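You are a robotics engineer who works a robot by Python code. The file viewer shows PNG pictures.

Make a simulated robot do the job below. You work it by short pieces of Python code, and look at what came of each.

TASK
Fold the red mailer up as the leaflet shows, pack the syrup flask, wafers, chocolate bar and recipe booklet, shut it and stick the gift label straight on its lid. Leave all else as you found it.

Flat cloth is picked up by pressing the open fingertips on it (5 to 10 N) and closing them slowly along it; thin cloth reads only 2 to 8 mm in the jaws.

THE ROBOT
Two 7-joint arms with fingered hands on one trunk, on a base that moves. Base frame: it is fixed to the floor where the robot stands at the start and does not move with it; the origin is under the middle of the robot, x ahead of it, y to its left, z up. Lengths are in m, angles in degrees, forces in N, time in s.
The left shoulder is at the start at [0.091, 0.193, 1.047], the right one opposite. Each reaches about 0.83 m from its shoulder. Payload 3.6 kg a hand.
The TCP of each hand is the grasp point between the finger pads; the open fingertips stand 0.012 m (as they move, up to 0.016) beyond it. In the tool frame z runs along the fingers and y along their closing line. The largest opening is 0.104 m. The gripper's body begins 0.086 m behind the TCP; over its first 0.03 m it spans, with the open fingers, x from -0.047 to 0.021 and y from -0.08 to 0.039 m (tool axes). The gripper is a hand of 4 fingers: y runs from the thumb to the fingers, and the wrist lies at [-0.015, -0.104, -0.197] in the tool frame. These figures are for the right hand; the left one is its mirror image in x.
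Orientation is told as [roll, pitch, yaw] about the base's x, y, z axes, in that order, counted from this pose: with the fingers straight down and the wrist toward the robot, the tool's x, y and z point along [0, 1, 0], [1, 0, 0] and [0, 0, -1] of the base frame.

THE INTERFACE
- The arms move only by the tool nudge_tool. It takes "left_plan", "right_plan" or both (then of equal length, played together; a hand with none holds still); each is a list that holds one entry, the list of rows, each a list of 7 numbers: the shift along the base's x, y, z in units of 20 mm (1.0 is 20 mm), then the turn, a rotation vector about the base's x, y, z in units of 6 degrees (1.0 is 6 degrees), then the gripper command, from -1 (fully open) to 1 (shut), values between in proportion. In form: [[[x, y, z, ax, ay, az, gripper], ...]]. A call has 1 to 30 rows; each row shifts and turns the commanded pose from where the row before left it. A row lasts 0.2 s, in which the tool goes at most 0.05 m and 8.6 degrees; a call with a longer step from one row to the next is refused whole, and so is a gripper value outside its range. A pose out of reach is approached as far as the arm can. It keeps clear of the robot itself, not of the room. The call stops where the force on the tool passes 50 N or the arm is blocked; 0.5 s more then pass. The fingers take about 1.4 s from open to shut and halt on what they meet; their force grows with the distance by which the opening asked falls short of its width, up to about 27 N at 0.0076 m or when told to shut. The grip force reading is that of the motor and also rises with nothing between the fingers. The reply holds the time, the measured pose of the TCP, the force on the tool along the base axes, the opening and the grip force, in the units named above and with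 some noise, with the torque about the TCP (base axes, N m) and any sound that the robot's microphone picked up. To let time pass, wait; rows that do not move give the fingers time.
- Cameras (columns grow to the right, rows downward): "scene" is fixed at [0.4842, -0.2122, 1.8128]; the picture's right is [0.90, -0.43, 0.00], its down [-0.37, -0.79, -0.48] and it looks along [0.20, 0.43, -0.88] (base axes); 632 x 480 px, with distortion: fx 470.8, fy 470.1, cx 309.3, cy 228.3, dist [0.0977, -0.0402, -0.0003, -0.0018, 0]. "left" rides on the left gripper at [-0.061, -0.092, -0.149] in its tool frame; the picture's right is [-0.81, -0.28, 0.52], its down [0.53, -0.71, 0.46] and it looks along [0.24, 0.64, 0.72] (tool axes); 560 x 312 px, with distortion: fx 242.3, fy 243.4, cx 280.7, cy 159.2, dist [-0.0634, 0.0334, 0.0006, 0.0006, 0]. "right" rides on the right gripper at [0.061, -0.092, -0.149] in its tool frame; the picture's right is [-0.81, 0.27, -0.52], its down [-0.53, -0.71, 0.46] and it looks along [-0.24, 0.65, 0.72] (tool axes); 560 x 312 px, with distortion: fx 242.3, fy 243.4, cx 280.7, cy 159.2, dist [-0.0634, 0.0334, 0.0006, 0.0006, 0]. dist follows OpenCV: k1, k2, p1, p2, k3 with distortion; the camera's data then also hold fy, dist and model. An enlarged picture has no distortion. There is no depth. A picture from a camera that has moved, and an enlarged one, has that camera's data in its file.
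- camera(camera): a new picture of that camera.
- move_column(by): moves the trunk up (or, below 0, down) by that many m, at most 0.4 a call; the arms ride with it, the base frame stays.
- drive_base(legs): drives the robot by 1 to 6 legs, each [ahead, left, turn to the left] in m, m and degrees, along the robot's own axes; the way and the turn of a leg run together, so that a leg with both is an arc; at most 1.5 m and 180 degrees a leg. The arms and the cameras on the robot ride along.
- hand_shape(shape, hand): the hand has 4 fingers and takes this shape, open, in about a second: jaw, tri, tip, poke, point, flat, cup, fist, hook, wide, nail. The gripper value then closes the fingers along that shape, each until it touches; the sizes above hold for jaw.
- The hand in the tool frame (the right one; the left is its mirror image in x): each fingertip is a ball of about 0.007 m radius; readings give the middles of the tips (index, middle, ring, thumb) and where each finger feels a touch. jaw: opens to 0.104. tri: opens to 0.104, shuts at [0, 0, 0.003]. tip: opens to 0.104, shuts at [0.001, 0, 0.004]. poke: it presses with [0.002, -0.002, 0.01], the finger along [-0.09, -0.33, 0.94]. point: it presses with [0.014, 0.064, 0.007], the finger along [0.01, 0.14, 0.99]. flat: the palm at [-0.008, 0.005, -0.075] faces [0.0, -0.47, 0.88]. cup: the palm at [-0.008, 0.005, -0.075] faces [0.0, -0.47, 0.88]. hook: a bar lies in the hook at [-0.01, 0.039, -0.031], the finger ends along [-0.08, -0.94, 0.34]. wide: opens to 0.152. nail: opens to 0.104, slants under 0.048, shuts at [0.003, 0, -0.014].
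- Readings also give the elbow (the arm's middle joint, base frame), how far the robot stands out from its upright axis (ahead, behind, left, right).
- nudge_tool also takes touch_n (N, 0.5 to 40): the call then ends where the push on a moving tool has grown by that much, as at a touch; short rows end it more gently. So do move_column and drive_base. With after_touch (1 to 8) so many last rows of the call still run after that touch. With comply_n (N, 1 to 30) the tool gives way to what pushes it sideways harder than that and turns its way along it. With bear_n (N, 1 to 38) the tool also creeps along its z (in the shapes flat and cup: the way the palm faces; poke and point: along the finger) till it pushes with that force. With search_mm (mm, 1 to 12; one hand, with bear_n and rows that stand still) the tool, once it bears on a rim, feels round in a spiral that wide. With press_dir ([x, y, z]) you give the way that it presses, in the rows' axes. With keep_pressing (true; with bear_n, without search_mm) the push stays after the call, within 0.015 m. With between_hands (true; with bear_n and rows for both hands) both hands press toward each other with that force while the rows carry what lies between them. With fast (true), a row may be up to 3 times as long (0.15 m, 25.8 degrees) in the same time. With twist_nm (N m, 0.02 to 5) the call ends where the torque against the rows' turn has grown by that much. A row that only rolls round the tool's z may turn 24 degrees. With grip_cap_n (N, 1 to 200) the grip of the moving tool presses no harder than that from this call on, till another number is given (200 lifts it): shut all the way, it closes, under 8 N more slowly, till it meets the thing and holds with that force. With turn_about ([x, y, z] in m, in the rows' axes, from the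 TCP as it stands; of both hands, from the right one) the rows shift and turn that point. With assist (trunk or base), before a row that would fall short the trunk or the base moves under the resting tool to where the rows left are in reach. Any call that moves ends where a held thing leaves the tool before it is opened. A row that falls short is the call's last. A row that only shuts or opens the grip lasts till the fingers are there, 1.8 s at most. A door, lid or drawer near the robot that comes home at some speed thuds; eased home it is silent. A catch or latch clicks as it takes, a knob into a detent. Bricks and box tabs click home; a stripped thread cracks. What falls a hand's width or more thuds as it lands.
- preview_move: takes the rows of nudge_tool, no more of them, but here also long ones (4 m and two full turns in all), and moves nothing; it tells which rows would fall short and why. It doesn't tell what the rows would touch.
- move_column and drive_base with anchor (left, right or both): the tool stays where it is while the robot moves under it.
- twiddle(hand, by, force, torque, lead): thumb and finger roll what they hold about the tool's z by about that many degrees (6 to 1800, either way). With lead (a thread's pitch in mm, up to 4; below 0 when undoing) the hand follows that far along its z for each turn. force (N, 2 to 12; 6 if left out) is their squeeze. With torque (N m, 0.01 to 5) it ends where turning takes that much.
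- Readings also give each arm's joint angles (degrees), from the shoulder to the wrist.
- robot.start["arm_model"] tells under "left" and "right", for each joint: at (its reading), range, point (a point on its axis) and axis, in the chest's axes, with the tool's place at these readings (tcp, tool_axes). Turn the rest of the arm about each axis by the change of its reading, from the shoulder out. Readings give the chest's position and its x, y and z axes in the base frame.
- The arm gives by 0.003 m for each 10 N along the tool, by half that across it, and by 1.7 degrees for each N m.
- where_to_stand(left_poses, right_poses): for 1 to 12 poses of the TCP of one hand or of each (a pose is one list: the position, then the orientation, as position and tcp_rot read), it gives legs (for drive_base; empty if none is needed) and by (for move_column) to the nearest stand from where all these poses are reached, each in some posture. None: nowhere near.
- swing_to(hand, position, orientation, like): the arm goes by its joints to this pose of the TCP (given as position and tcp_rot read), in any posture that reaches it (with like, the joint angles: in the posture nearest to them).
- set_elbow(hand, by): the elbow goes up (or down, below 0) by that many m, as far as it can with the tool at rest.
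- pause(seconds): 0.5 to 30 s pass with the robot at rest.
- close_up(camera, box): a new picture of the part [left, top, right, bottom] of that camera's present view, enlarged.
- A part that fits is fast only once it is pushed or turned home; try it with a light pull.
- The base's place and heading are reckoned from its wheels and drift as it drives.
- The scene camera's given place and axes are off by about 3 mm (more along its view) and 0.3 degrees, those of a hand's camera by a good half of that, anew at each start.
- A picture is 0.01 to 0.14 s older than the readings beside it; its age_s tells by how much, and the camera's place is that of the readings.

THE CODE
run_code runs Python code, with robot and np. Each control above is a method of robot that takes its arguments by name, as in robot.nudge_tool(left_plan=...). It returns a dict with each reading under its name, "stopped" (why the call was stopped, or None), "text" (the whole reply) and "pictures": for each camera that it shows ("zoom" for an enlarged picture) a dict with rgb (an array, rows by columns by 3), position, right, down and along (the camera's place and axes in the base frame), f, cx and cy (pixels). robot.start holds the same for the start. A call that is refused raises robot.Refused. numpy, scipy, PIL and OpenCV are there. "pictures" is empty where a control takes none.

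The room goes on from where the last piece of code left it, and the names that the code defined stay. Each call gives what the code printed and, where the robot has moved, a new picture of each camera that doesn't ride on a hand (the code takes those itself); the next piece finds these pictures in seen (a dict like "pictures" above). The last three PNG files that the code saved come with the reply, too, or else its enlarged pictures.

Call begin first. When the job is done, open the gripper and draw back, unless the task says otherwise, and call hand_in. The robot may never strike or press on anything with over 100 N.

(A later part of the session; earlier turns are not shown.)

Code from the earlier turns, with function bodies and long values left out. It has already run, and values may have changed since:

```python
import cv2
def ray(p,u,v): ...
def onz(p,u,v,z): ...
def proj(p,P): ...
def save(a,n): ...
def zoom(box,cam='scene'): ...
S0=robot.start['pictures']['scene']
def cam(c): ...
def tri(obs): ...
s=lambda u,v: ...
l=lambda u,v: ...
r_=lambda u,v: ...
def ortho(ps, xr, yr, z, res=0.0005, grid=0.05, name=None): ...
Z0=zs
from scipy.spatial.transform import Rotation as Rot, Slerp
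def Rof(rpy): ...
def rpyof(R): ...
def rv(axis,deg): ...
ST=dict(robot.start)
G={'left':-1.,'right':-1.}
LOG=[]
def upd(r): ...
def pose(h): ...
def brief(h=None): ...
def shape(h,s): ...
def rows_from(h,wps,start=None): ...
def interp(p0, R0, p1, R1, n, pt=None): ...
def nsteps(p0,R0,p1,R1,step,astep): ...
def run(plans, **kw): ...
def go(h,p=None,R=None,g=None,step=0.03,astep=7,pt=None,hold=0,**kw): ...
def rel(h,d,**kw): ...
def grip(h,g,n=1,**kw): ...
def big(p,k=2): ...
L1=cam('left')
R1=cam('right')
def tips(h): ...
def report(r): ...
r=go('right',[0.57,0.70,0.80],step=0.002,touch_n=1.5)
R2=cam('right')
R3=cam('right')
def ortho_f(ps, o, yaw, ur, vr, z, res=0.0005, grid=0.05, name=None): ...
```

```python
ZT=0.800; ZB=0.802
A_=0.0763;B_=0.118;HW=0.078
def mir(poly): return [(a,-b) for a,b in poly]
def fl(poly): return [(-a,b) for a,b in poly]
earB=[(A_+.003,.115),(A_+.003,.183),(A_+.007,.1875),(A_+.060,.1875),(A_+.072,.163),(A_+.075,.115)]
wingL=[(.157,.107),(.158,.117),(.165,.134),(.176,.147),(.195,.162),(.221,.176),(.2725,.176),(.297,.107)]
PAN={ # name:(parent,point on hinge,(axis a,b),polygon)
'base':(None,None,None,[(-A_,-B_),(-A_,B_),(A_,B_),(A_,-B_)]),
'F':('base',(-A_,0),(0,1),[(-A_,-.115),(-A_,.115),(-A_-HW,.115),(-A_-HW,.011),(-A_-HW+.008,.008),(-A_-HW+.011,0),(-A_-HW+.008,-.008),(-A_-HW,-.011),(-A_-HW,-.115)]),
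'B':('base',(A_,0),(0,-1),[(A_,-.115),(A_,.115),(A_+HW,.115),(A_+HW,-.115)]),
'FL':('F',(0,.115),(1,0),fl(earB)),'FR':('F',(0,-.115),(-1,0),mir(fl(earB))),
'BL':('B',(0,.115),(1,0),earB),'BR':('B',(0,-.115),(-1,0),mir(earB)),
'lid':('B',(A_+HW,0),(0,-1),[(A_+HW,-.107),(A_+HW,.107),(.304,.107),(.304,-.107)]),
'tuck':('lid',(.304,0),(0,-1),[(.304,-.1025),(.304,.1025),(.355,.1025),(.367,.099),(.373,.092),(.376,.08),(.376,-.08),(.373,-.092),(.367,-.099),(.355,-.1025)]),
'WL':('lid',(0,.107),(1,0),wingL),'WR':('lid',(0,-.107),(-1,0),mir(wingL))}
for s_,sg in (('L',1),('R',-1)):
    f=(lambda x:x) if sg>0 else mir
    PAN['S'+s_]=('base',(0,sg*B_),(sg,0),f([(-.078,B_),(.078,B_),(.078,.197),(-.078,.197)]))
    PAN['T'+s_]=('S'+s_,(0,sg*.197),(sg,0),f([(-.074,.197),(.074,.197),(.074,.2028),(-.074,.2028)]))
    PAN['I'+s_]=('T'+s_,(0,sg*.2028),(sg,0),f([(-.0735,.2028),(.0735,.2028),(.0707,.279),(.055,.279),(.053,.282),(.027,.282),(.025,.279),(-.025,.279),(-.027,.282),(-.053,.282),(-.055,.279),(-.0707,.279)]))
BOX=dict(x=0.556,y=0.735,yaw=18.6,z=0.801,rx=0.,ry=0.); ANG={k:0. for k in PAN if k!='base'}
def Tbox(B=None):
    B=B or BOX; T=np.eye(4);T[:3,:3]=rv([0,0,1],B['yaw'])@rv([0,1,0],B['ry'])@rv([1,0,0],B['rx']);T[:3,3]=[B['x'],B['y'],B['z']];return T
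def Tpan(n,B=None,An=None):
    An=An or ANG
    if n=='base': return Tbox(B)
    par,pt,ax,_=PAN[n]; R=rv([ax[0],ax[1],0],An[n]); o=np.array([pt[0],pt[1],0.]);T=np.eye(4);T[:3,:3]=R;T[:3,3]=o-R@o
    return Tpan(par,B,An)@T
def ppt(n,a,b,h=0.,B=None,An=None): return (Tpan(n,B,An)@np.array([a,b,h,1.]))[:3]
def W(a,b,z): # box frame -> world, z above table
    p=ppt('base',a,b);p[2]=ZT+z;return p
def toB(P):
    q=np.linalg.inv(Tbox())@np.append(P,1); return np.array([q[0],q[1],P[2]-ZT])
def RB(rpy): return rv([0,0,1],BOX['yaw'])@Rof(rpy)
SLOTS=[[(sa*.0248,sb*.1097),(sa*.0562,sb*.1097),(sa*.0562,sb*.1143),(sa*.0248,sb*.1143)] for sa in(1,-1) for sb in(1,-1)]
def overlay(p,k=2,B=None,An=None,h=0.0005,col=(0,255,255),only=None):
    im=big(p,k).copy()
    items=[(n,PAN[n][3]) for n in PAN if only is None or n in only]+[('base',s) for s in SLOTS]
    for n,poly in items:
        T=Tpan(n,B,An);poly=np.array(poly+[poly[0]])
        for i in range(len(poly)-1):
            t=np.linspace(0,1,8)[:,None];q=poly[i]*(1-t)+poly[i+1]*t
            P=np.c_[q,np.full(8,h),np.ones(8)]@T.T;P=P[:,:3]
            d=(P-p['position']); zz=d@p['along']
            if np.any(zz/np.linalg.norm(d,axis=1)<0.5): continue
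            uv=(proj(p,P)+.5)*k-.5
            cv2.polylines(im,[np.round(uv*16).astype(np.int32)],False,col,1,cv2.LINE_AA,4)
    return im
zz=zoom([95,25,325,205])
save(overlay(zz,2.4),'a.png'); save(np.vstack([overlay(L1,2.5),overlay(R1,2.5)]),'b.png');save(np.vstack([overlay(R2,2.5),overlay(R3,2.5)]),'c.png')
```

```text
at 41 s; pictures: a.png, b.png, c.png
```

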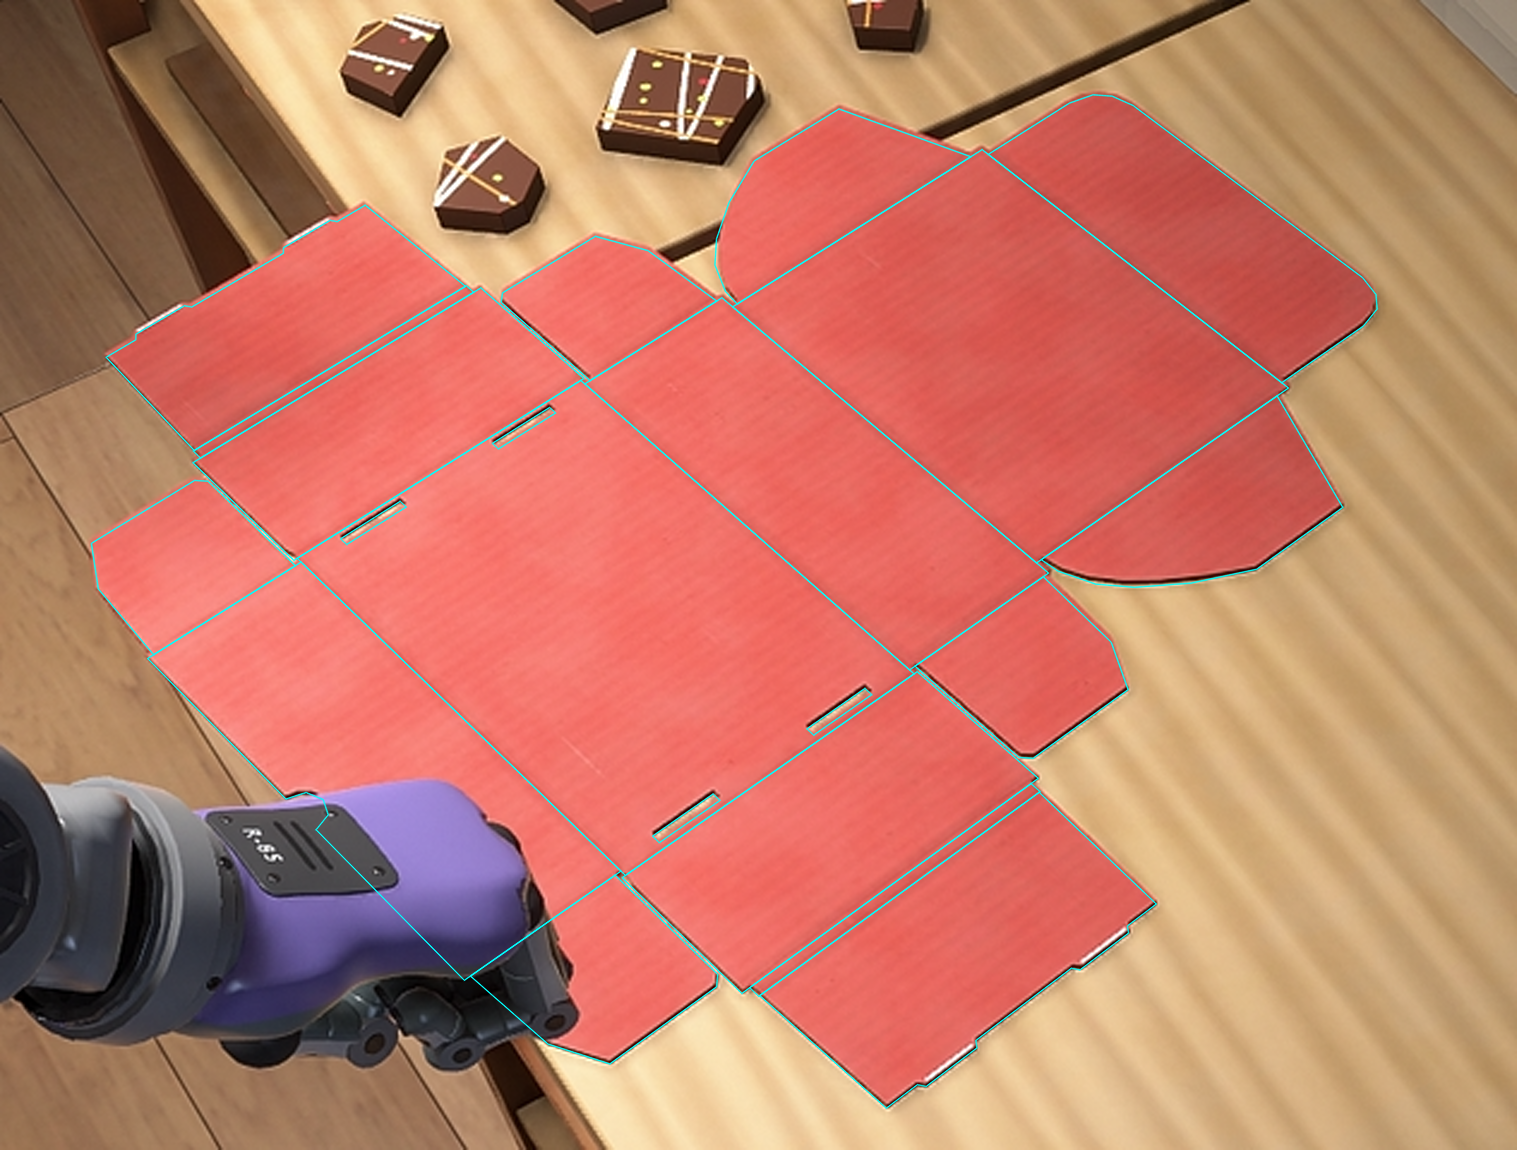

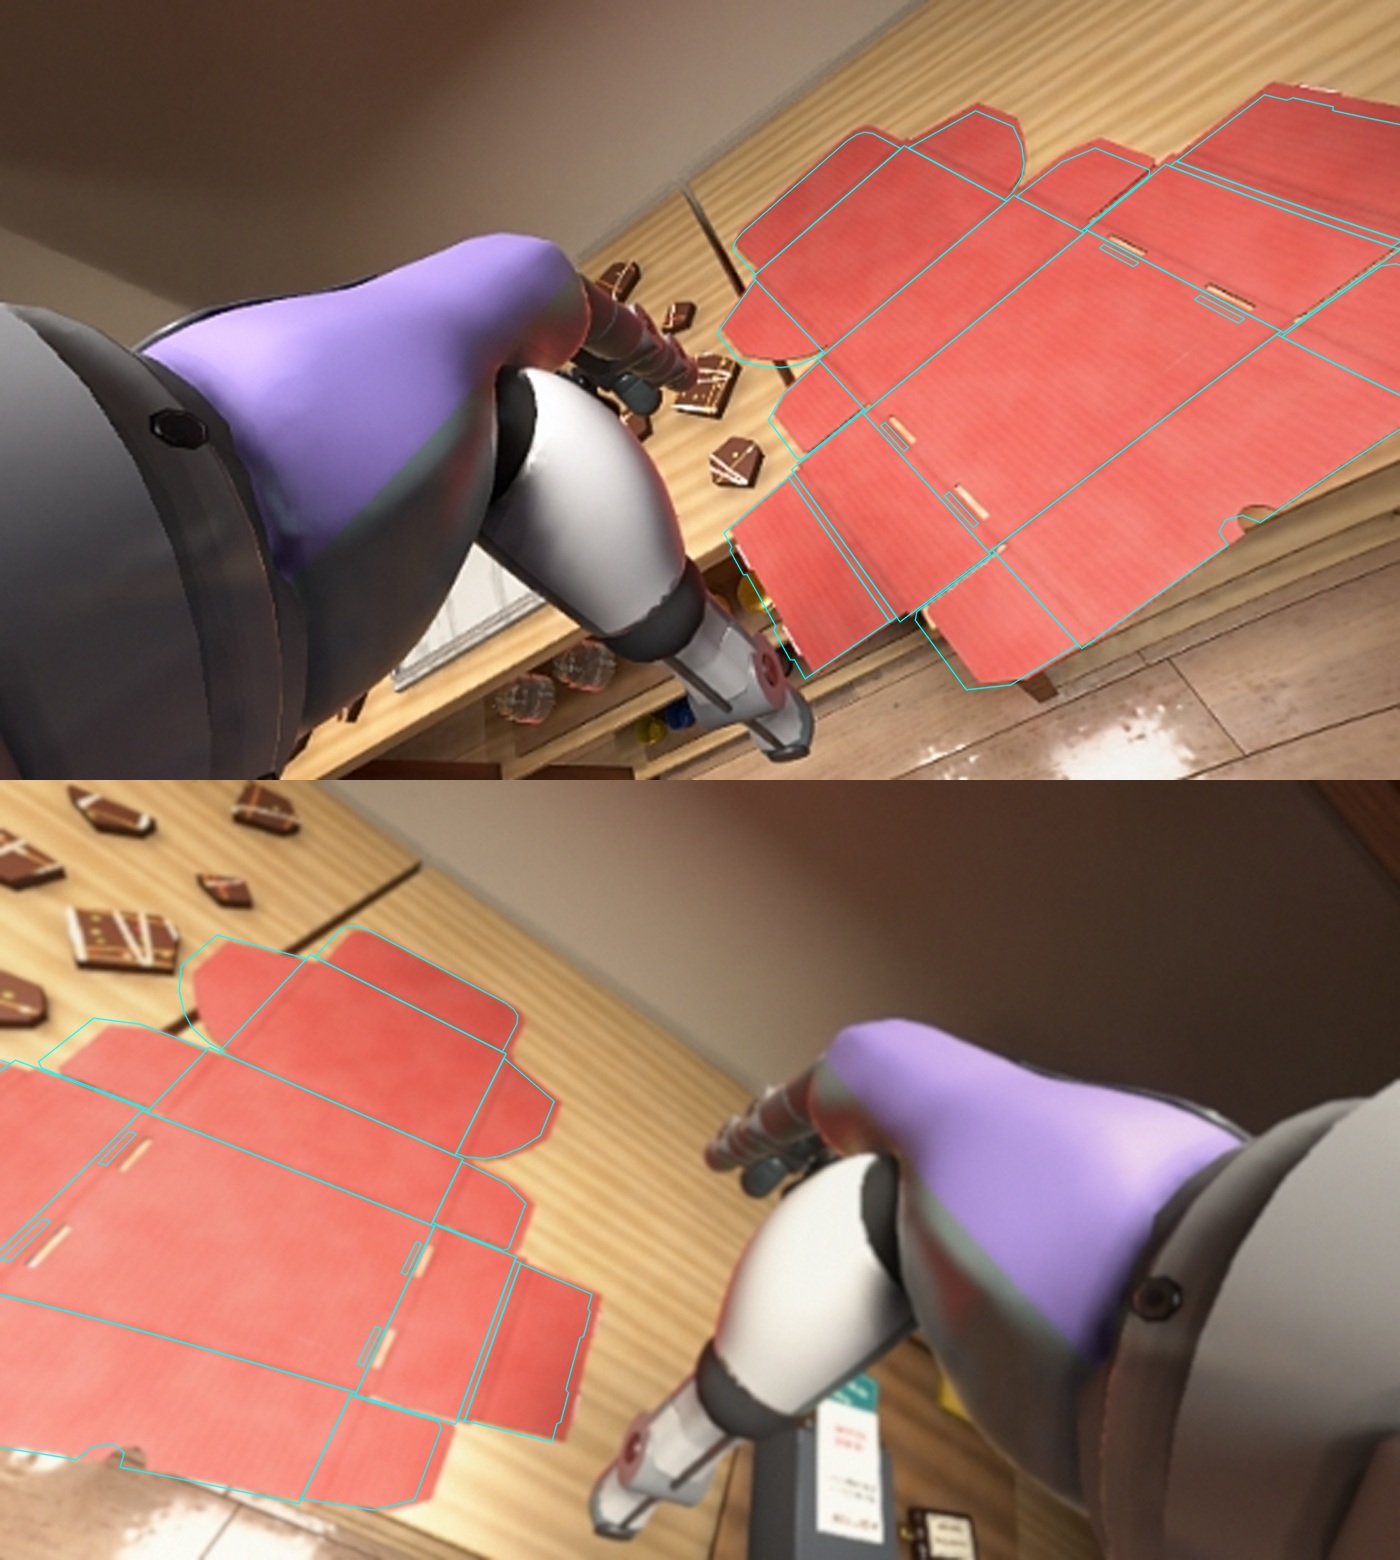

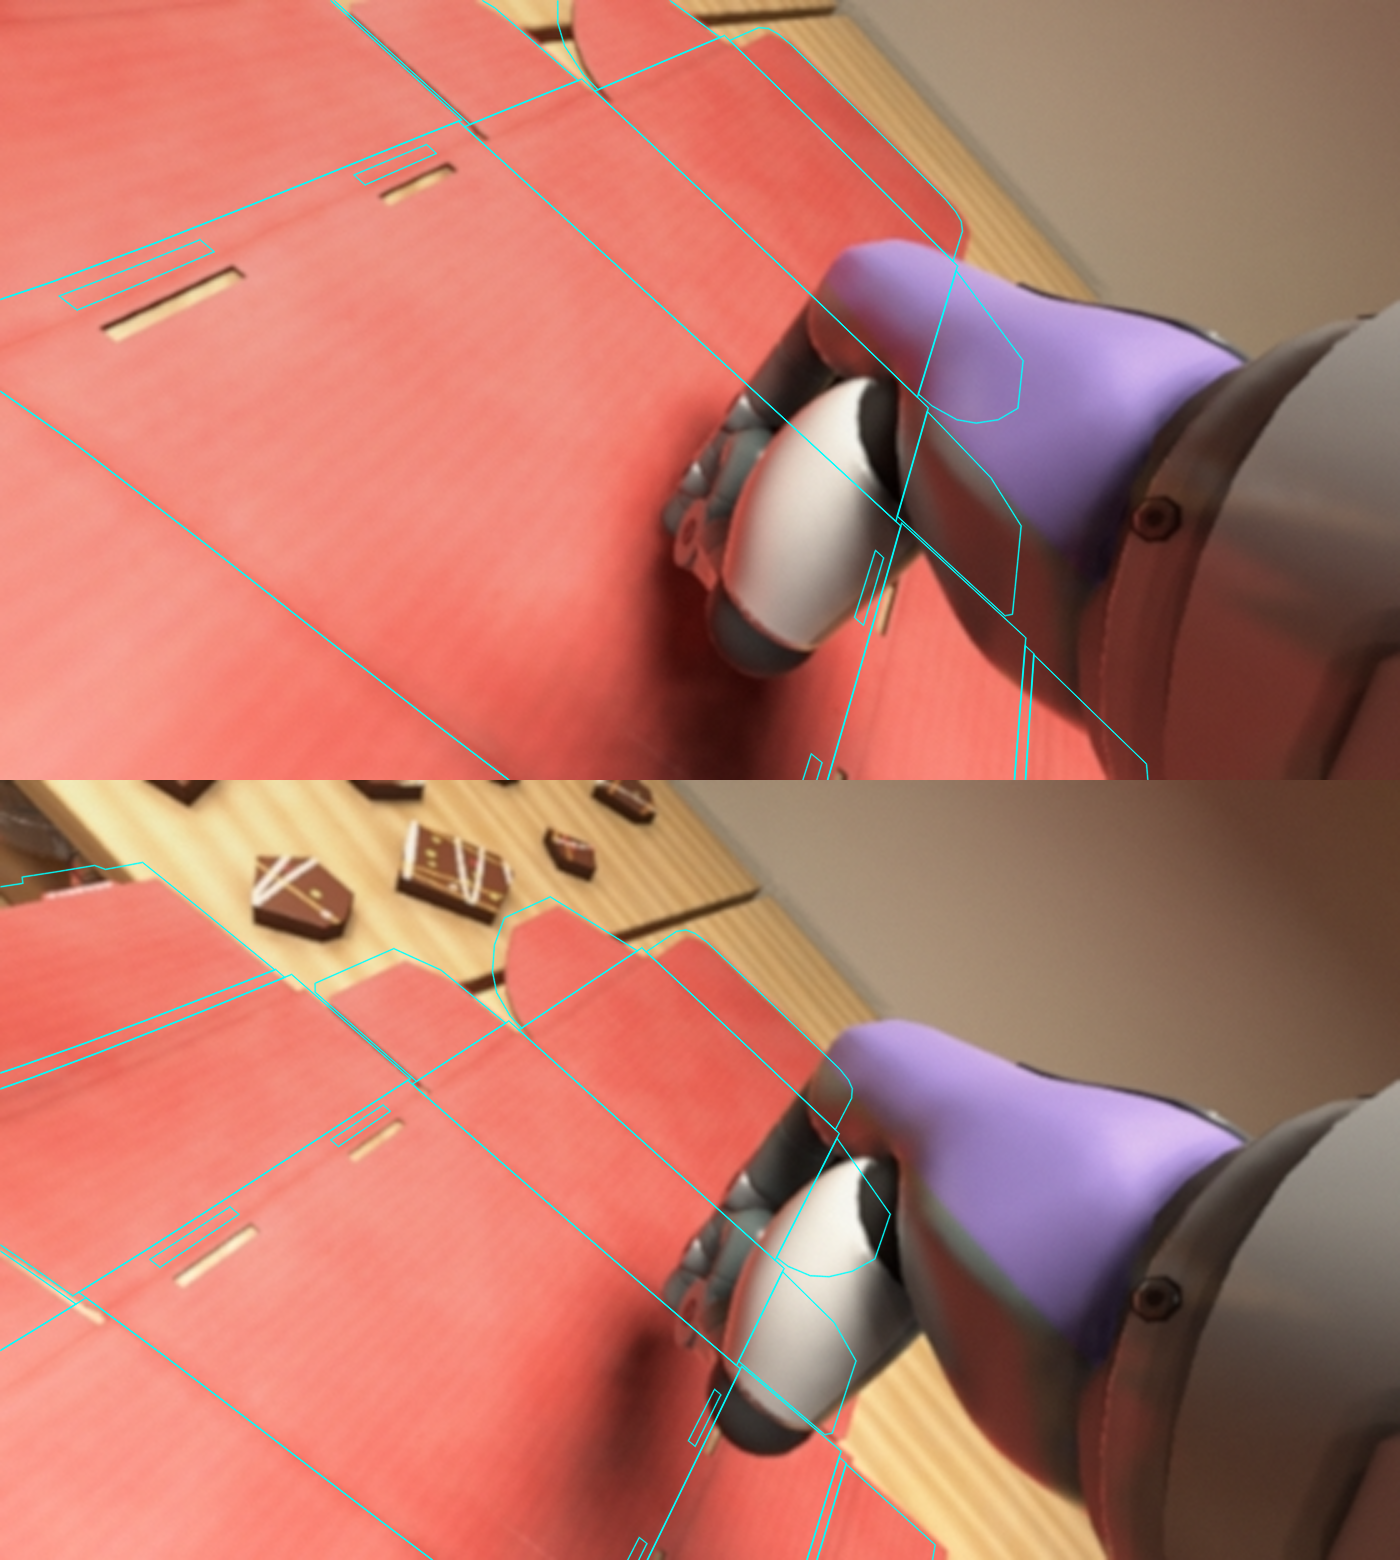

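```python
from scipy.optimize import least_squares
CAL={'left':np.zeros(6),'right':np.zeros(6),'scene':np.zeros(6)}
def fix(p,c,cal=None):
    # corrected copy; correction is in the camera's own axes
    cal=CAL[c] if cal is None else cal
    raw=p.get('raw',None) or {k:np.array(p[k],float) for k in('position','right','down','along')}
    M=np.stack([raw['right'],raw['down'],raw['along']],1); M2=M@Rot.from_rotvec(cal[3:]).as_matrix()
    q=dict(p);q.update(position=raw['position']+M@cal[:3],right=M2[:,0],down=M2[:,1],along=M2[:,2],raw=raw,cam=c);return q
k25=lambda u,v:((u+.5)/2.5-.5,(v+.5)/2.5-.5)
sa,sb=.0405,.112
obs=[(L1,'left',(sa,-sb),k25(1128,245)),(L1,'left',(-sa,-sb),k25(1230,297)),(L1,'left',(sa,sb),k25(902,430)),(L1,'left',(-sa,sb),k25(972,501)),
(L1,'left',(.0707,-.279),k25(1274,83)),(L1,'left',(.2725,-.176),k25(977,103)),(L1,'left',(-.0707,.279),k25(812,672)),(L1,'left',(.0707,.279),k25(732,529)),(L1,'left',(-.1363,.1875),k25(980,683)),
(R1,'right',(sa,sb),k25(135,375)),(R1,'right',(-sa,sb),k25(48,466)),(R1,'right',(sa,-sb),k25(423,481)),(R1,'right',(-sa,-sb),k25(385,569)),(R1,'right',(.0707,-.279),k25(601,515)),(R1,'right',(-.0707,-.279),k25(567,661)),(R1,'right',(.2725,-.176),k25(561,323)),(R1,'right',(.2725,.176),k25(228,162)),
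(R2,'right',(-sa,sb),k25(174,303)),(R2,'right',(sa,sb),k25(418,183)),
(R3,'right',(-sa,sb),k25(215,476)),(R3,'right',(sa,sb),k25(376,360)),(R3,'right',(.0707,.279),k25(158,100)),(R3,'right',(.2725,.176),k25(559,126))]
# scene: points from the rectified picture
c_,s__=np.cos(np.radians(18.2)),np.sin(np.radians(18.2))
def o2s(u,v):
    X=0.40-v*.0004;Y=.31-u*.0004
    return tuple(proj(S0,[.556+c_*X-s__*Y,.735+s__*X+c_*Y,.803]))
for ab,uv in [((.0707,.279),(77,828)),((-.0707,.279),(79,1181)),((.0707,-.279),(1471,817)),((-.0707,-.279),(1475,1171)),((.2725,.176),(331,320)),((.2725,-.176),(1210,315)),((.304,.107),(501,241)),((.304,-.107),(1038,236)),((-.1543,.115),(490,1386)),((-.1543,-.115),(1066,1381))]:
    obs.append((S0,'scene',ab,o2s(*uv)))
def res(x):
    B=dict(BOX,x=x[0],y=x[1],yaw=x[2]);cal={'left':x[4:10],'right':x[10:16],'scene':x[16:22]};o=[]
    for p,c,ab,uv in obs:
        o+=list((proj(fix(p,c,cal[c]),ppt('base',ab[0]*x[3],ab[1]*x[3],.001,B))-uv)/(0.6 if c!='scene' else 0.25))
    o+=list(x[4:7]/.002)+list(x[7:10]/.0035)+list(x[10:13]/.002)+list(x[13:16]/.0035)+list(x[16:19]/.008)+list(x[19:22]/.007)
    return np.array(o)
sol=least_squares(res,np.r_[.556,.735,18.6,1,np.zeros(18)],x_scale=0.01);x=sol.x
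print(x[:4],x[4:10],x[10:16],x[16:22]);print(sol.fun.round(1))
```

```text
[ 0.5585  0.7251 18.9539  0.9984] [ 0.0021 -0.0001  0.002  -0.0005  0.0007  0.0005] [ 0.0005  0.0002 -0.0001 -0.0005 -0.0035  0.0013] [ 0.0091  0.0047 -0.0011 -0.0006 -0.0016 -0.0051]
[-0.7  0.1 -0.1  0.3  0.2 -0.7 -0.5  0.  -0.6  0.1  1.9  0.1  2.1  1.  -0.9 -0.8 -0.3 -0.3 -0.1 -0.   0.3  0.4  0.7  0.2 -0.6  0.1  0.6  0.4 -1.5  1.3  0.6
  0.5 -0.3 -0.4  0.2  0.  -0.4  0.8  1.2 -0.9  0.3 -0.2 -0.9 -0.8 -0.5 -0.7  0.1 -0.5  0.1 -0.2  0.5  0.2  0.4 -0.5 -0.7 -0.   0.3  0.   0.4  0.3 -0.7  0.1
  0.1  0.3 -0.4  0.4  1.1 -0.1  1.  -0.2  0.2  0.2  0.3  0.1 -0.  -0.1 -1.   0.4  1.1  0.6 -0.1 -0.1 -0.2 -0.7]
at 41 s; pictures: none, as the robot has not moved
```

```python
CAL={'left':x[4:10].copy(),'right':x[10:16].copy(),'scene':x[16:22].copy()}
BOX.update(x=x[0],y=x[1],yaw=x[2])
_cam0=cam
def cam(c): return fix(robot.camera(camera=c)['pictures'][c],c)
def zoom(box,c='scene'): return fix(robot.close_up(camera=c,box=[int(b) for b in box])['pictures']['zoom'],c)
def zat(P,w=160):
    c=proj(fix(S0,'scene'),P);h=w*0.76
    x0=np.clip(c[0]-w/2,0,632-w);y0=np.clip(c[1]-h/2,0,480-h)
    return zoom([x0,y0,x0+w,y0+h])
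PICS={}
def look(w=230,ov=True,at=None,hands=('left','right')):
    PICS['scene']=zat(W(0.04,0,0.05) if at is None else at,w)
    f=(lambda p,k:overlay(p,k)) if ov else big
    save(f(PICS['scene'],2),'a.png')
    if hands:
        for h in hands: PICS[h]=cam(h)
        save(np.vstack([f(PICS[h],2) for h in hands]),'b.png')
AM=robot.start['arm_model']
def chest(): 
    return np.array(ST['chest position']),np.array(ST['chest axes']).T
print(np.array(robot.start['chest axes']))
def fk(h,q,ch=None):
    m=AM[h];R=np.eye(3);t=np.zeros(3);pts=[];axs=[]
    for i in range(7):
        o=np.array(m['point'][i]);a=np.array(m['axis'][i]);pts.append(R@o+t);axs.append(R@a)
        Ri=Rot.from_rotvec(a/np.linalg.norm(a)*np.radians(q[i]-m['at'][i])).as_matrix()
        t=R@(o-Ri@o)+t;R=R@Ri
    cp,cR=ch or chest()
    return cp+cR@(R@np.array(m['tcp'])+t),cR@R@np.array(m['tool_axes']).T,np.array(pts)@cR.T+cp,np.array(axs)@cR.T
for h in('left','right'):
    p,R,pts,_=fk(h,ST[h+'_joint angles']);print(p,rpyof(R),pose(h)[0],ST[h+'_tcp_rot']);print((pts-p)@R)
def ik(h,p,R,q0=None,ch=None,w=0.0005,n=60):
    rg=np.array(AM[h]['range']);q=np.array(ST[h+'_joint angles'] if q0 is None else q0,float)
    mid=rg.mean(1);half=(rg[:,1]-rg[:,0])/2
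    for it in range(n):
        pp,RR,pts,axs=fk(h,q,ch)
        e=np.r_[p-pp,0.2*Rot.from_matrix(R@RR.T).as_rotvec()]
        J=np.vstack([np.cross(axs,pp-pts).T,0.2*axs.T])
        Jp=J.T@np.linalg.inv(J@J.T+1e-4*np.eye(6))
        g=-((q-mid)/half)**7*0.15*(it<n-10)
        dq=Jp@e+(np.eye(7)-Jp@J)@g
        dq*=min(1,0.3/np.abs(dq).max())
        q=np.clip(q+np.degrees(dq),rg[:,0]+1,rg[:,1]-1)
    pp,RR,pts,_=fk(h,q,ch)
    return q,np.linalg.norm(pp-p),np.degrees(Rot.from_matrix(R@RR.T).magnitude()),pts
QN=np.array([95,50,-60,95,55,-70,40.])
for h,p,r in [('right',W(.02,-.04,.012),[0,0,30]),('right',W(.02,-.04,.012),[0,0,60]),('right',W(.02,-.04,.012),[0,0,90]),('left',W(-.16,.08,-.01),[0,-60,0]),('left',W(-.16,.08,-.01),[0,-40,0]),('left',W(-.16,.08,-.01),[0,-60,-40]),('left',W(-.05,.08,.06),[0,0,0]),('left',W(.02,.04,.012),[0,0,-60]),('left',W(.02,.04,.012),[0,0,-90])]:
    q,e,a,pts=ik(h,p,RB(r),QN);print(h,r,q.round(0),round(e,4),round(a,1),toB(pts[3]),toB(pts[5]))
```

```text
[[ 0.8142  0.     -0.5806]
 [ 0.      1.      0.    ]
 [ 0.5806  0.      0.8142]]
[0.3913 0.8794 1.1044] [-0.1017  0.0797  9.4041] [0.3912 0.8789 1.1051] [-0.1, 0.0, 9.3]
[[-0.0915 -0.3992 -0.0346]
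 [-0.0235 -0.399  -0.0348]
 [ 0.0479 -0.3411 -0.0167]
 [ 0.2042 -0.1875  0.0054]
 [ 0.1527 -0.1438 -0.0637]
 [ 0.015  -0.1045 -0.1973]
 [ 0.015  -0.0713 -0.1534]]
[0.4486 0.3502 1.0502] [ 0.1458 -0.062  14.8671] [0.4488 0.3506 1.0505] [0.2, 0.0, 14.9]
[[ 0.2253 -0.3496 -0.0893]
 [ 0.1576 -0.3562 -0.0895]
 [ 0.0641 -0.3586 -0.0884]
 [-0.155  -0.3374 -0.0974]
 [-0.1265 -0.2524 -0.1338]
 [-0.015  -0.1044 -0.1972]
 [-0.015  -0.0714 -0.1533]]
right [0, 0, 30] [ 94.  19. -70.  70.  59. -54.   9.] 0.0 0.0 [-0.3087 -0.258   0.2166] [-0.0629 -0.1052  0.2092]
right [0, 0, 60] [ 97.  13. -66.  51.  86. -60. -43.] 0.0 0.0 [-0.2928 -0.2308  0.2282] [-0.0192 -0.138   0.2092]
right [0, 0, 90] [103.  -0. -64.  20.  97. -78. -88.] 0.0151 0.8 [-0.2676 -0.1606  0.2613] [ 0.0168 -0.1428  0.2103]
left [0, -60, 0] [ 35.  30. -68. 110. -83. -79.  98.] 0.0 0.0 [-0.4488  0.3703  0.0589] [-0.3831  0.095  -0.0018]
left [0, -40, 0] [ 41.  33. -67. 124. -54. -83.  82.] 0.0 0.0 [-0.4201  0.3795  0.0707] [-0.3668  0.095   0.074 ]
left [0, -60, -40] [  35.   52.  -60.  111. -105.  -39.  139.] 0.0 0.0 [-0.436   0.4657  0.1301] [-0.3212  0.235  -0.0018]
left [0, 0, 0] [ 98.  39. -78. 111.  37. -87.  79.] 0.0 0.0 [-0.2354  0.3728  0.2471] [-0.1545  0.095   0.2573]
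left [0, 0, -60] [ 93.  31. -67.  74.  74. -54. -15.] 0.0 0.0 [-0.2311  0.335   0.219 ] [-0.0193  0.1379  0.2093]
left [0, 0, -90] [ 96.  22. -63.  52.  94. -69. -62.] 0.0 0.0 [-0.2158  0.2877  0.2283] [0.0349 0.1444 0.2093]
at 41 s; pictures: none, as the robot has not moved
```

```python
p=np.array([0.47,0.42,1.05]);R=Rof([0,0,30])
q,e,a,_=ik('right',p,R,QN);print(q,e,a)
try:
    r=upd(robot.swing_to(hand='right',position=p.tolist(),orientation=[0,0,30],like=q.round(1).tolist()));report(r);brief()
except robot.Refused as ex: print(ex)
```

```text
[108.104   72.5181 -54.1564 121.3526  82.732  -79.6223  27.0647] 3.554447978966673e-16 6.377193181361223e-14
L p [0.3912, 0.8788, 1.1052] r [-0.1, 0.0, 9.3] F [-0.5, -0.4, 0.2] T [-0.01, 0.02, -0.01] w 0.1027 gf 0.1 q [103.1, 49.5, -31.8, 122.8, 67.2, -115.4, 50.8]
R p [0.469, 0.4202, 1.0499] r [0.1, 0.0, 29.9] F [0.2, 0.0, -0.1] T [0.01, -0.01, 0.01] w 0.0002 gf 0.0 q [105.6, 71.8, -50.8, 121.4, 82.3, -81.0, 27.3]
at 45 s; pictures: scene
```

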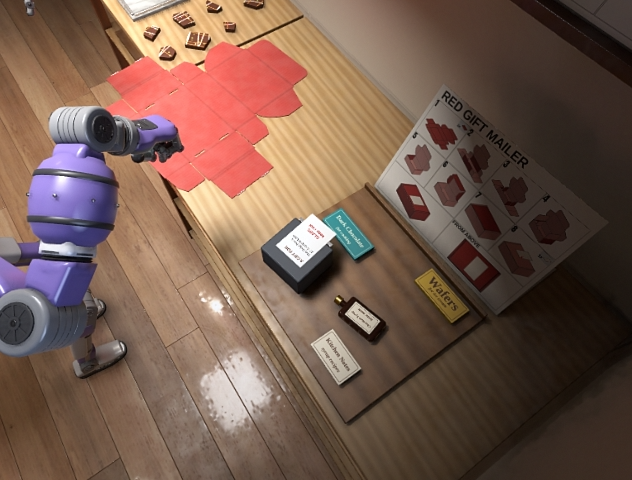

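```python
def tipl(h,i=0): return np.array(ST[h+'_fingertips'][i],float)
def press(h,n=6,rows=5):
    r=upd(robot.nudge_tool(**{h+'_plan':[[[0,0,0,0,0,0,G[h]]]*rows]},bear_n=n,keep_pressing=True));report(r);return r
def wait(t=1.0):
    r=upd(robot.pause(seconds=t));return r
def st(h):
    print(h[0].upper(),'tip',toB(tips(h)[0]),'rB',rpyof(rv([0,0,1],-BOX['yaw'])@pose(h)[1]).round(0),'F_B',(rv([0,0,1],-BOX['yaw'])@np.array(ST[h+'_wrist_force'])).round(2),'q',np.round(ST[h+'_joint angles']),'touch',ST.get(h+'_touch') if h+'_touch' in LOG[-1] else None)
shape('left','point'); wait(1)
go('right',W(.035,-.05,.05),RB([0,0,45]))
go('right',W(.035,-.05,.005),step=0.003,touch_n=2); press('right',6); st('right')
print(tipl('left'),ST['left_fingertips'])
go('left',W(-.19,.09,.10),RB([0,-50,-10]),pt=tipl('left')); st('left')
go('left',W(-.18,.08,-.022),pt=tipl('left'),step=0.01,touch_n=3); st('left');st('right')
look()
```

```text
STOPPED: stopped in row 15 (right hand): the force on the tool changed by as much as was asked; the commanded pose now 
  > right_touch: [[0.0047, 0.0042, 0.0113], -, -, -]
  > right_touch: [[0.0045, 0.0044, 0.0114], -, -, -]
R tip [ 0.0327 -0.0471  0.0102] rB [-0. -1. 45.] F_B [-0.09  0.98  6.1 ] q [ 95.  16. -66.  58.  74. -55. -22.] touch [[0.0045, 0.0044, 0.0114], None, None, None]
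[-0.0134  0.0634 -0.0001] [[-0.0134, 0.0634, -0.0001], [0.0091, -0.0077, -0.0578], [0.0248, -0.0104, -0.0628], [-0.0172, 0.0309, -0.0267]]
  > left hand out of reach, approached as far as the arm can: row 3 (row 3: joint 4 at its end (1 is at the shoulder); short by 0.021 m and 3.0 degrees)
  > right_touch: [[0.0046, 0.0043, 0.0104], -, -, -]
L tip [-0.0802  0.156   0.2568] rB [  0. -12.  -9.] F_B [0.16 0.47 0.5 ] q [  94.   60.  -40.  144.   55. -101.   65.] touch None
  > left hand out of reach, approached as far as the arm can: row 1 (row 1: joint 4 at its end (1 is at the shoulder); short by 0.008 m and 0.0 degrees)
  > right_touch: [[0.0056, 0.0039, 0.0112], -, -, -]
Traceback (most recent call last):
  File "code15", line 13, in <module>
    go('left',W(-.18,.08,-.022),pt=tipl('left'),step=0.01,touch_n=3); st('left');st('right')
    ~~^^^^^^^^^^^^^^^^^^^^^^^^^^^^^^^^^^^^^^^^^^^^^^^^^^^^^^^^^^^^^^
  File "code7", line 50, in go
    return run({h:w},**kw)
  File "code7", line 34, in run
    r=upd(robot.nudge_tool(**{h+'_plan':[rows2[h]] for h in rows2},**kw))
          ~~~~~~~~~~~~~~~~^^^^^^^^^^^^^^^^^^^^^^^^^^^^^^^^^^^^^^^^^^^^^^
Refused: row 1 steps farther than a row can; nothing moved
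at 57 s; pictures: scene
```

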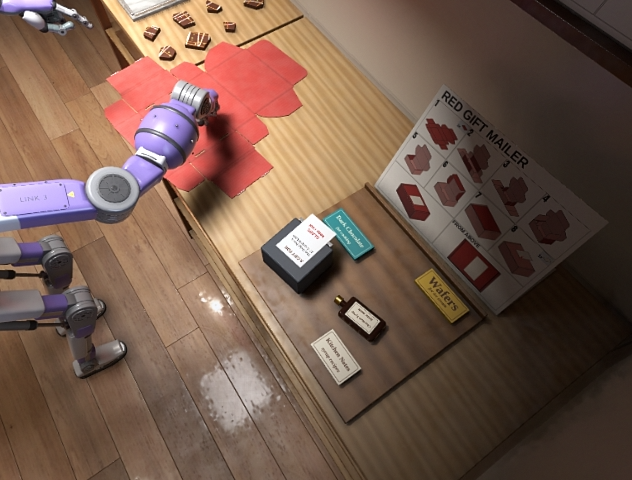

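```python
st('left')
def mk(h,via,pt=None,step=0.03,astep=7,start=None):
    # via: list of (p,R[,g]) of the tool point pt
    p0,R0=start or pose(h);out=[];ptv=np.zeros(3) if pt is None else np.array(pt,float)
    for v in via:
        R=R0 if v[1] is None else v[1]; p=np.array(v[0],float)-R@ptv; g=v[2] if len(v)>2 else None
        n=max(nsteps(p0,R0,p,R,step,astep),1)
        out+=[(a,b,g) for a,b in interp(p0,R0,p,R,n,ptv)];p0,R0=p,R
    return out
w=mk('left',[(W(-.07,.14,.12),RB([0,-15,-10])),(W(-.19,.09,.04),RB([0,-50,-10])),(W(-.18,.08,-.022),None)],tipl('left'))
r=robot.preview_move(left_plan=[rows_from('left',w)]);print(r)
```

```text
L tip [-0.0812  0.1568  0.2555] rB [  0. -12.  -9.] F_B [ 0.03 -0.54 -0.9 ] q [  93.   60.  -40.  144.   55. -101.   65.] touch None
{'stopped': None, 'text': 'left hand would fall short: row 1, 2, 3, 6, 7, 8, 9, 10, 11 (row 1: joint 4 at its end (1 is at the shoulder); short by 0.019 m and 1.0 degrees; another posture of the arm reaches the last pose; with assist the robot looks for a place from which the rows are in reach)\nleft fingertips at the last pose, as now bent (base frame): [[0.365, 0.74, 0.777], [0.273, 0.749, 0.761], [0.265, 0.764, 0.762], [0.325, 0.731, 0.77]]', 'left hand would fall short': 'row 1, 2, 3, 6, 7, 8, 9, 10, 11 (row 1: joint 4 at its end (1 is at the shoulder); short by 0.019 m and 1.0 degrees; another posture of the arm reaches the last pose; with assist the robot looks for a place from which the rows are in reach)', 'left fingertips at the last pose, as now bent (base frame)': [[0.365, 0.74, 0.777], [0.273, 0.749, 0.761], [0.265, 0.764, 0.762], [0.325, 0.731, 0.77]], 'pictures': {}}
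at 57 s; pictures: scene
```

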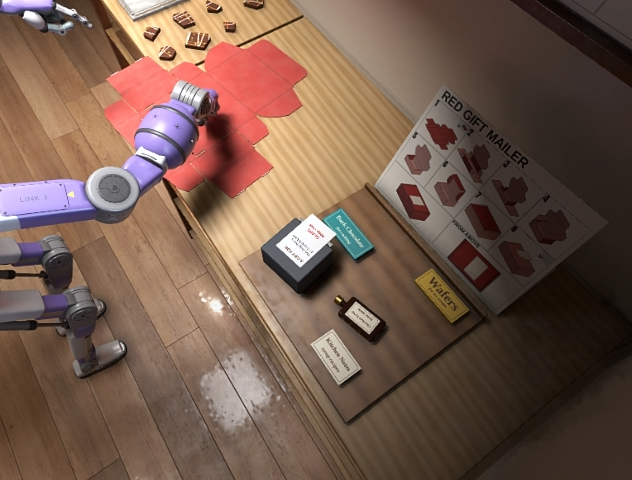

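```python
class Short(Exception): pass
def prev(plans):
    n=len(next(iter(plans.values())));k=max(1,int(np.ceil(n/30)))
    sub={h:[w[i] for i in sorted(set(list(range(k-1,n,k))+[n-1]))][-30:] for h,w in plans.items()}
    r=robot.preview_move(**{h+'_plan':[rows_from(h,w)] for h,w in sub.items()})
    return [t for t in r['text'].split('\n') if 'fall short' in t]
def run(plans,check=True,**kw):
    n=len(next(iter(plans.values())))
    if check:
        bad=prev(plans)
        if bad: raise Short('preview: '+' | '.join(bad))
    i=0;r=None
    while i<n:
        rows2={h:rows_from(h,w[i:i+30]) for h,w in plans.items()}
        r=upd(robot.nudge_tool(**{h+'_plan':[rows2[h]] for h in rows2},**kw))
        for h in rows2: G[h]=rows2[h][-1][6]
        report(r)
        if 'out of reach' in r['text']: raise Short('fell short')
        if r.get('stopped'): break
        i+=30
    return r
def report(r):
    t=r['text']; known=('time','left_','right_','trunk travel','robot x','stands out','chest ','left joints allow','right joints allow')
    ex=[x for x in t.split('\n') if x and not x.startswith(known)]
    if r.get('stopped'): print('STOPPED:',r['stopped'][:100])
    for x in ex:
        if not(r.get('stopped') and r['stopped'] in x): print('  >',x)
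def handS(h,ft=None):
    # spheres (x,y,z,r) in the tool frame
    m=1 if h=='right' else -1
    ft=np.array(ST[h+'_fingertips'] if ft is None else ft,float)*[m,1,1];S=[]
    for xx in(-.03,-.013,.004):
        for t in np.linspace(0,1,5): S.append([xx,-.048+t*.062,-.128+t*.052,.018])
    S+=[[-.015,-.068,-.150,.036],[-.015,-.104,-.197,.048],[.061,-.100,-.158,.022],[.035,-.085,-.16,.012]]
    def chain(a,b,L1,L2,out,r1,r2):
        d=b-a;D=min(np.linalg.norm(d),L1+L2-1e-4);u=d/np.linalg.norm(d);x=(L1**2-L2**2+D*D)/(2*D);hh=np.sqrt(max(L1**2-x*x,0))
        n=np.array(out,float);n=n-u*(n@u);n/=np.linalg.norm(n);mid=a+u*x+n*hh
        for t in np.linspace(0,1,5): S.append(list(a+(mid-a)*t)+[r1])
        for t in np.linspace(0,1,6)[1:]: S.append(list(mid+(b-mid)*t)+[r1+(r2-r1)*t])
    for i,kn in enumerate([(.008,.018,-.068),(-.012,.022,-.064),(-.032,.016,-.068)]):
        u=ft[i]-kn; chain(np.array(kn),ft[i],.043,.045,np.cross(u,[1,0,0]),.009,.0075)
    tb=np.array([.008,-.025,-.1]); chain(tb,ft[3],.05,.06,[.3,-1,.2] if ft[3][0]<.035 else [1,0,-.5],.013,.008)
    S.append([.008,-.032,-.085,.018])
    S=np.array(S);S[:,0]*=m;return S
def handW(h,p=None,R=None,ft=None):
    if p is None:p,R=pose(h)
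    S=handS(h,ft);return np.c_[p+S[:,:3]@R.T,S[:,3]]
def drawS(im,p,S,k=2,col=(255,255,0)):
    for s_ in S:
        z=(s_[:3]-p['position'])@p['along']
        if z<0.03: continue
        uv=(proj(p,s_[:3])+.5)*k-.5
        if np.abs(uv).max()<5000: cv2.circle(im,(int(uv[0]),int(uv[1])),int(p['f']*k*s_[3]/z),col,1,cv2.LINE_AA)
    return im
def jroute(h,p,R,pt=None,q0=None,n=None):
    p=np.array(p,float)-(R@pt if pt is not None else 0)
    qa=np.array(ST[h+'_joint angles'],float);qb,e,a,_=ik(h,p,R,qa if q0 is None else q0)
    if e>.003 or a>1: raise Short(f'ik {e} {a} {qb}')
    P=[fk(h,qa+(qb-qa)*t)[:2] for t in np.linspace(0,1,21)]
    L=sum(max(np.linalg.norm(P[i+1][0]-P[i][0])/.025,Rot.from_matrix(P[i+1][1]@P[i][1].T).magnitude()*57.3/6) for i in range(20))
    n=n or max(2,int(np.ceil(L)))
    w=[fk(h,qa+(qb-qa)*t)[:2]+(None,) for t in np.linspace(0,1,n+1)[1:]];w[-1]=(p,R,None)
    return w
z=zat(pose('right')[0]+[0,0,.1],130);PL=cam('left')
save(drawS(big(z),z,handW('right')),'a.png');save(drawS(drawS(big(PL,2.5),PL,handW('right'),2.5),PL,handW('left'),2.5,(0,255,0)),'b.png')
w=jroute('left',W(-.19,.09,.03),RB([0,-50,-25]),tipl('left'))
for a,b,_ in w: print(toB(a+b@tipl('left')),end=' ')
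print(prev({'left':w}))
```

```text
[-0.0595  0.1606  0.2434] [-0.0407  0.166   0.2312] [-0.0252  0.172   0.2182] [-0.0133  0.1777  0.2048] [-0.0052  0.1826  0.1911] [-0.0009  0.1861  0.1772] [-0.0006  0.1875  0.1632] [-0.0042  0.1865  0.1491] [-0.0119  0.1828  0.1349] [-0.0237  0.1762  0.1205] [-0.0398  0.1669  0.1057] [-0.0604  0.1549  0.0907] [-0.0855  0.1407  0.0754] [-0.1154  0.1247  0.06  ] [-0.1502  0.1076  0.0447] [-0.19  0.09  0.03] []
at 57 s; pictures: scene, a.png, b.png
```

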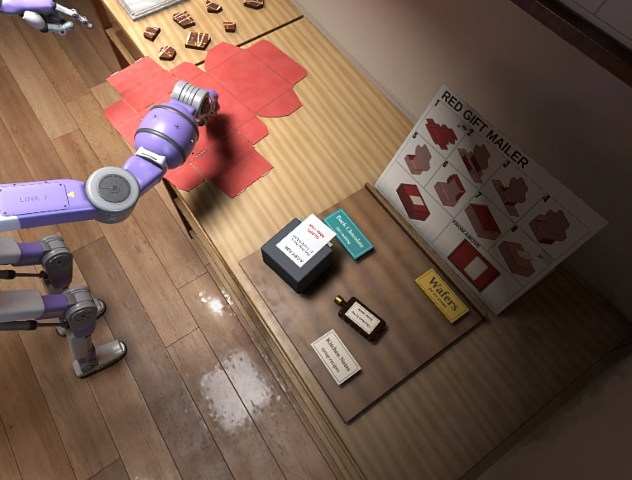

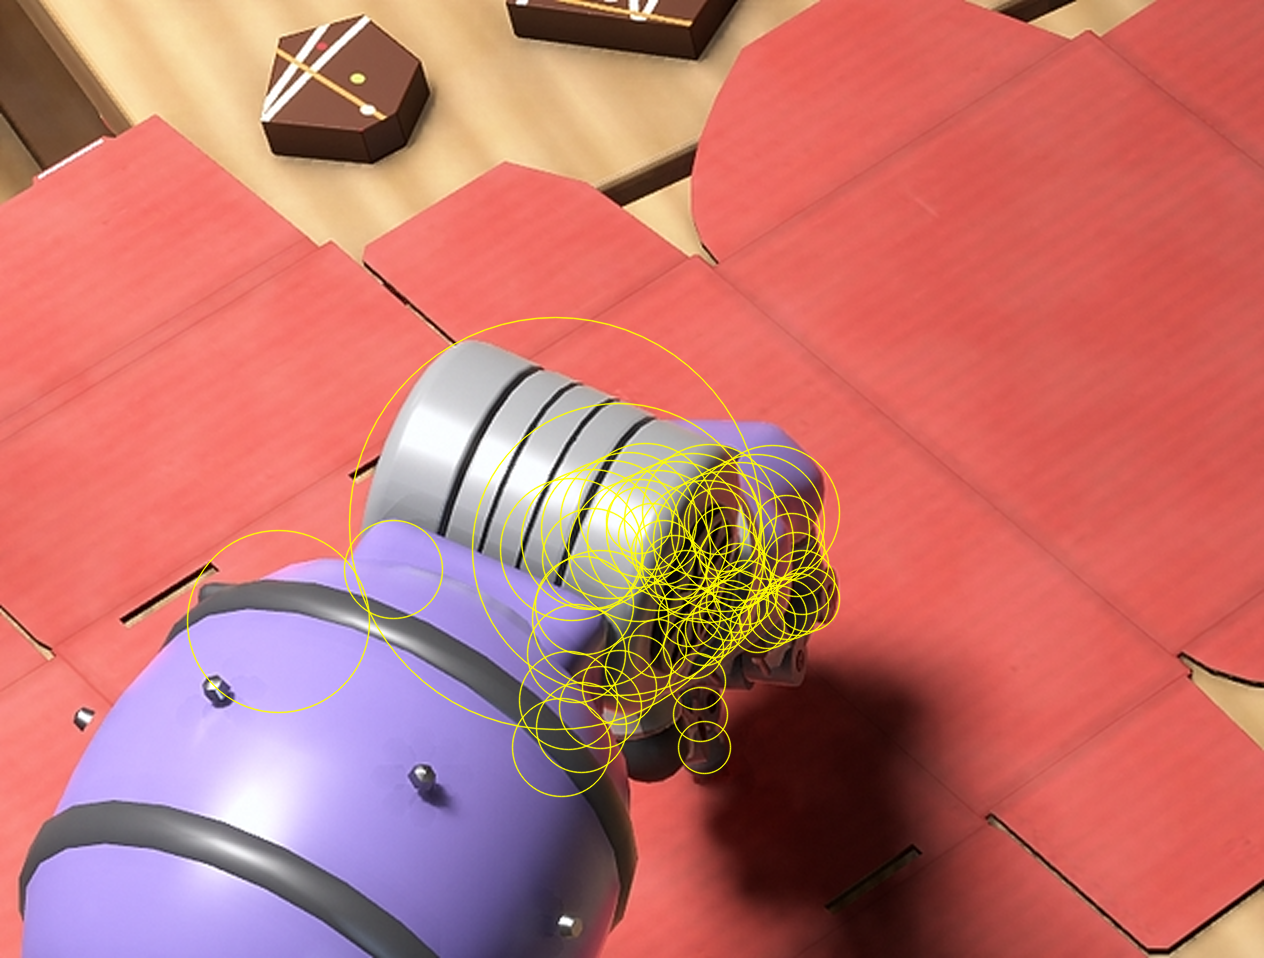

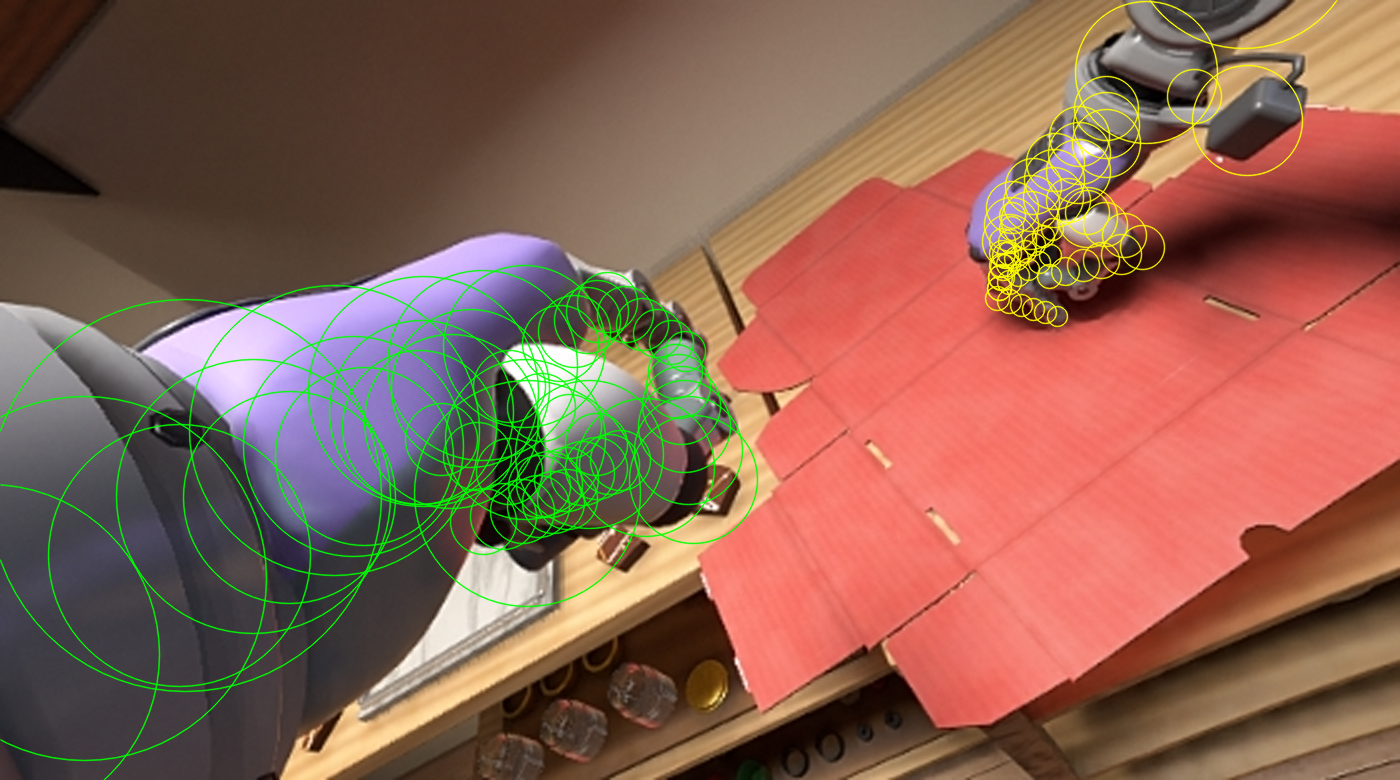

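```python
run({'left':w}); tl=tipl('left')
go('left',W(-.178,.085,-.022),pt=tl,step=0.01,touch_n=3); st('left')
go('left',W(-.147,.08,-.022),pt=tl,step=0.005,touch_n=2); st('left')
def arc(h,pan,ab,t0,t1,R0,R1,off=-0.008,dt=5,pt=None,hinge=None,An=None):
    pt=tipl(h) if pt is None else pt;n=max(1,int(np.ceil(abs(t1-t0)/dt)));w=[];wv=Rot.from_matrix(R1@R0.T).as_rotvec()
    for i in range(n+1):
        t=i/n;A=dict(An or ANG);A[hinge or pan]=t0+(t1-t0)*t;R=Rot.from_rotvec(wv*t).as_matrix()@R0
        w.append((ppt(pan,ab[0],ab[1],off,An=A)-R@pt,R,None))
    return w
w=arc('left','F',(-A_-.068,.08),-5,60,RB([0,-50,-25]),RB([0,-42,-25]))
run({'left':w},touch_n=6); wait(2); st('left'); st('right')
look()
```

```text
L tip [-0.1795  0.0838 -0.0209] rB [  0. -50. -25.] F_B [-0.17  1.65 -0.2 ] q [ 40.  53. -81. 114. -83. -62. 118.] touch None
L tip [-0.1477  0.0814 -0.0215] rB [  0. -50. -25.] F_B [0.32 0.31 0.1 ] q [ 42.  52. -79. 111. -80. -58. 120.] touch None
L tip [-0.1164  0.0784  0.0551] rB [ -0. -42. -25.] F_B [-1.26  0.01 -1.5 ] q [ 50.  60. -74. 130. -50. -55.  98.] touch [[-0.0126, 0.0642, -0.0284], None, None, None]
R tip [ 0.0252 -0.0503  0.0248] rB [-0. -0. 45.] F_B [2.5  0.51 5.4 ] q [ 96.  15. -65.  58.  74. -56. -21.] touch [[0.0074, -0.0056, 0.0082], None, None, None]
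at 72 s; pictures: scene, a.png, b.png
```

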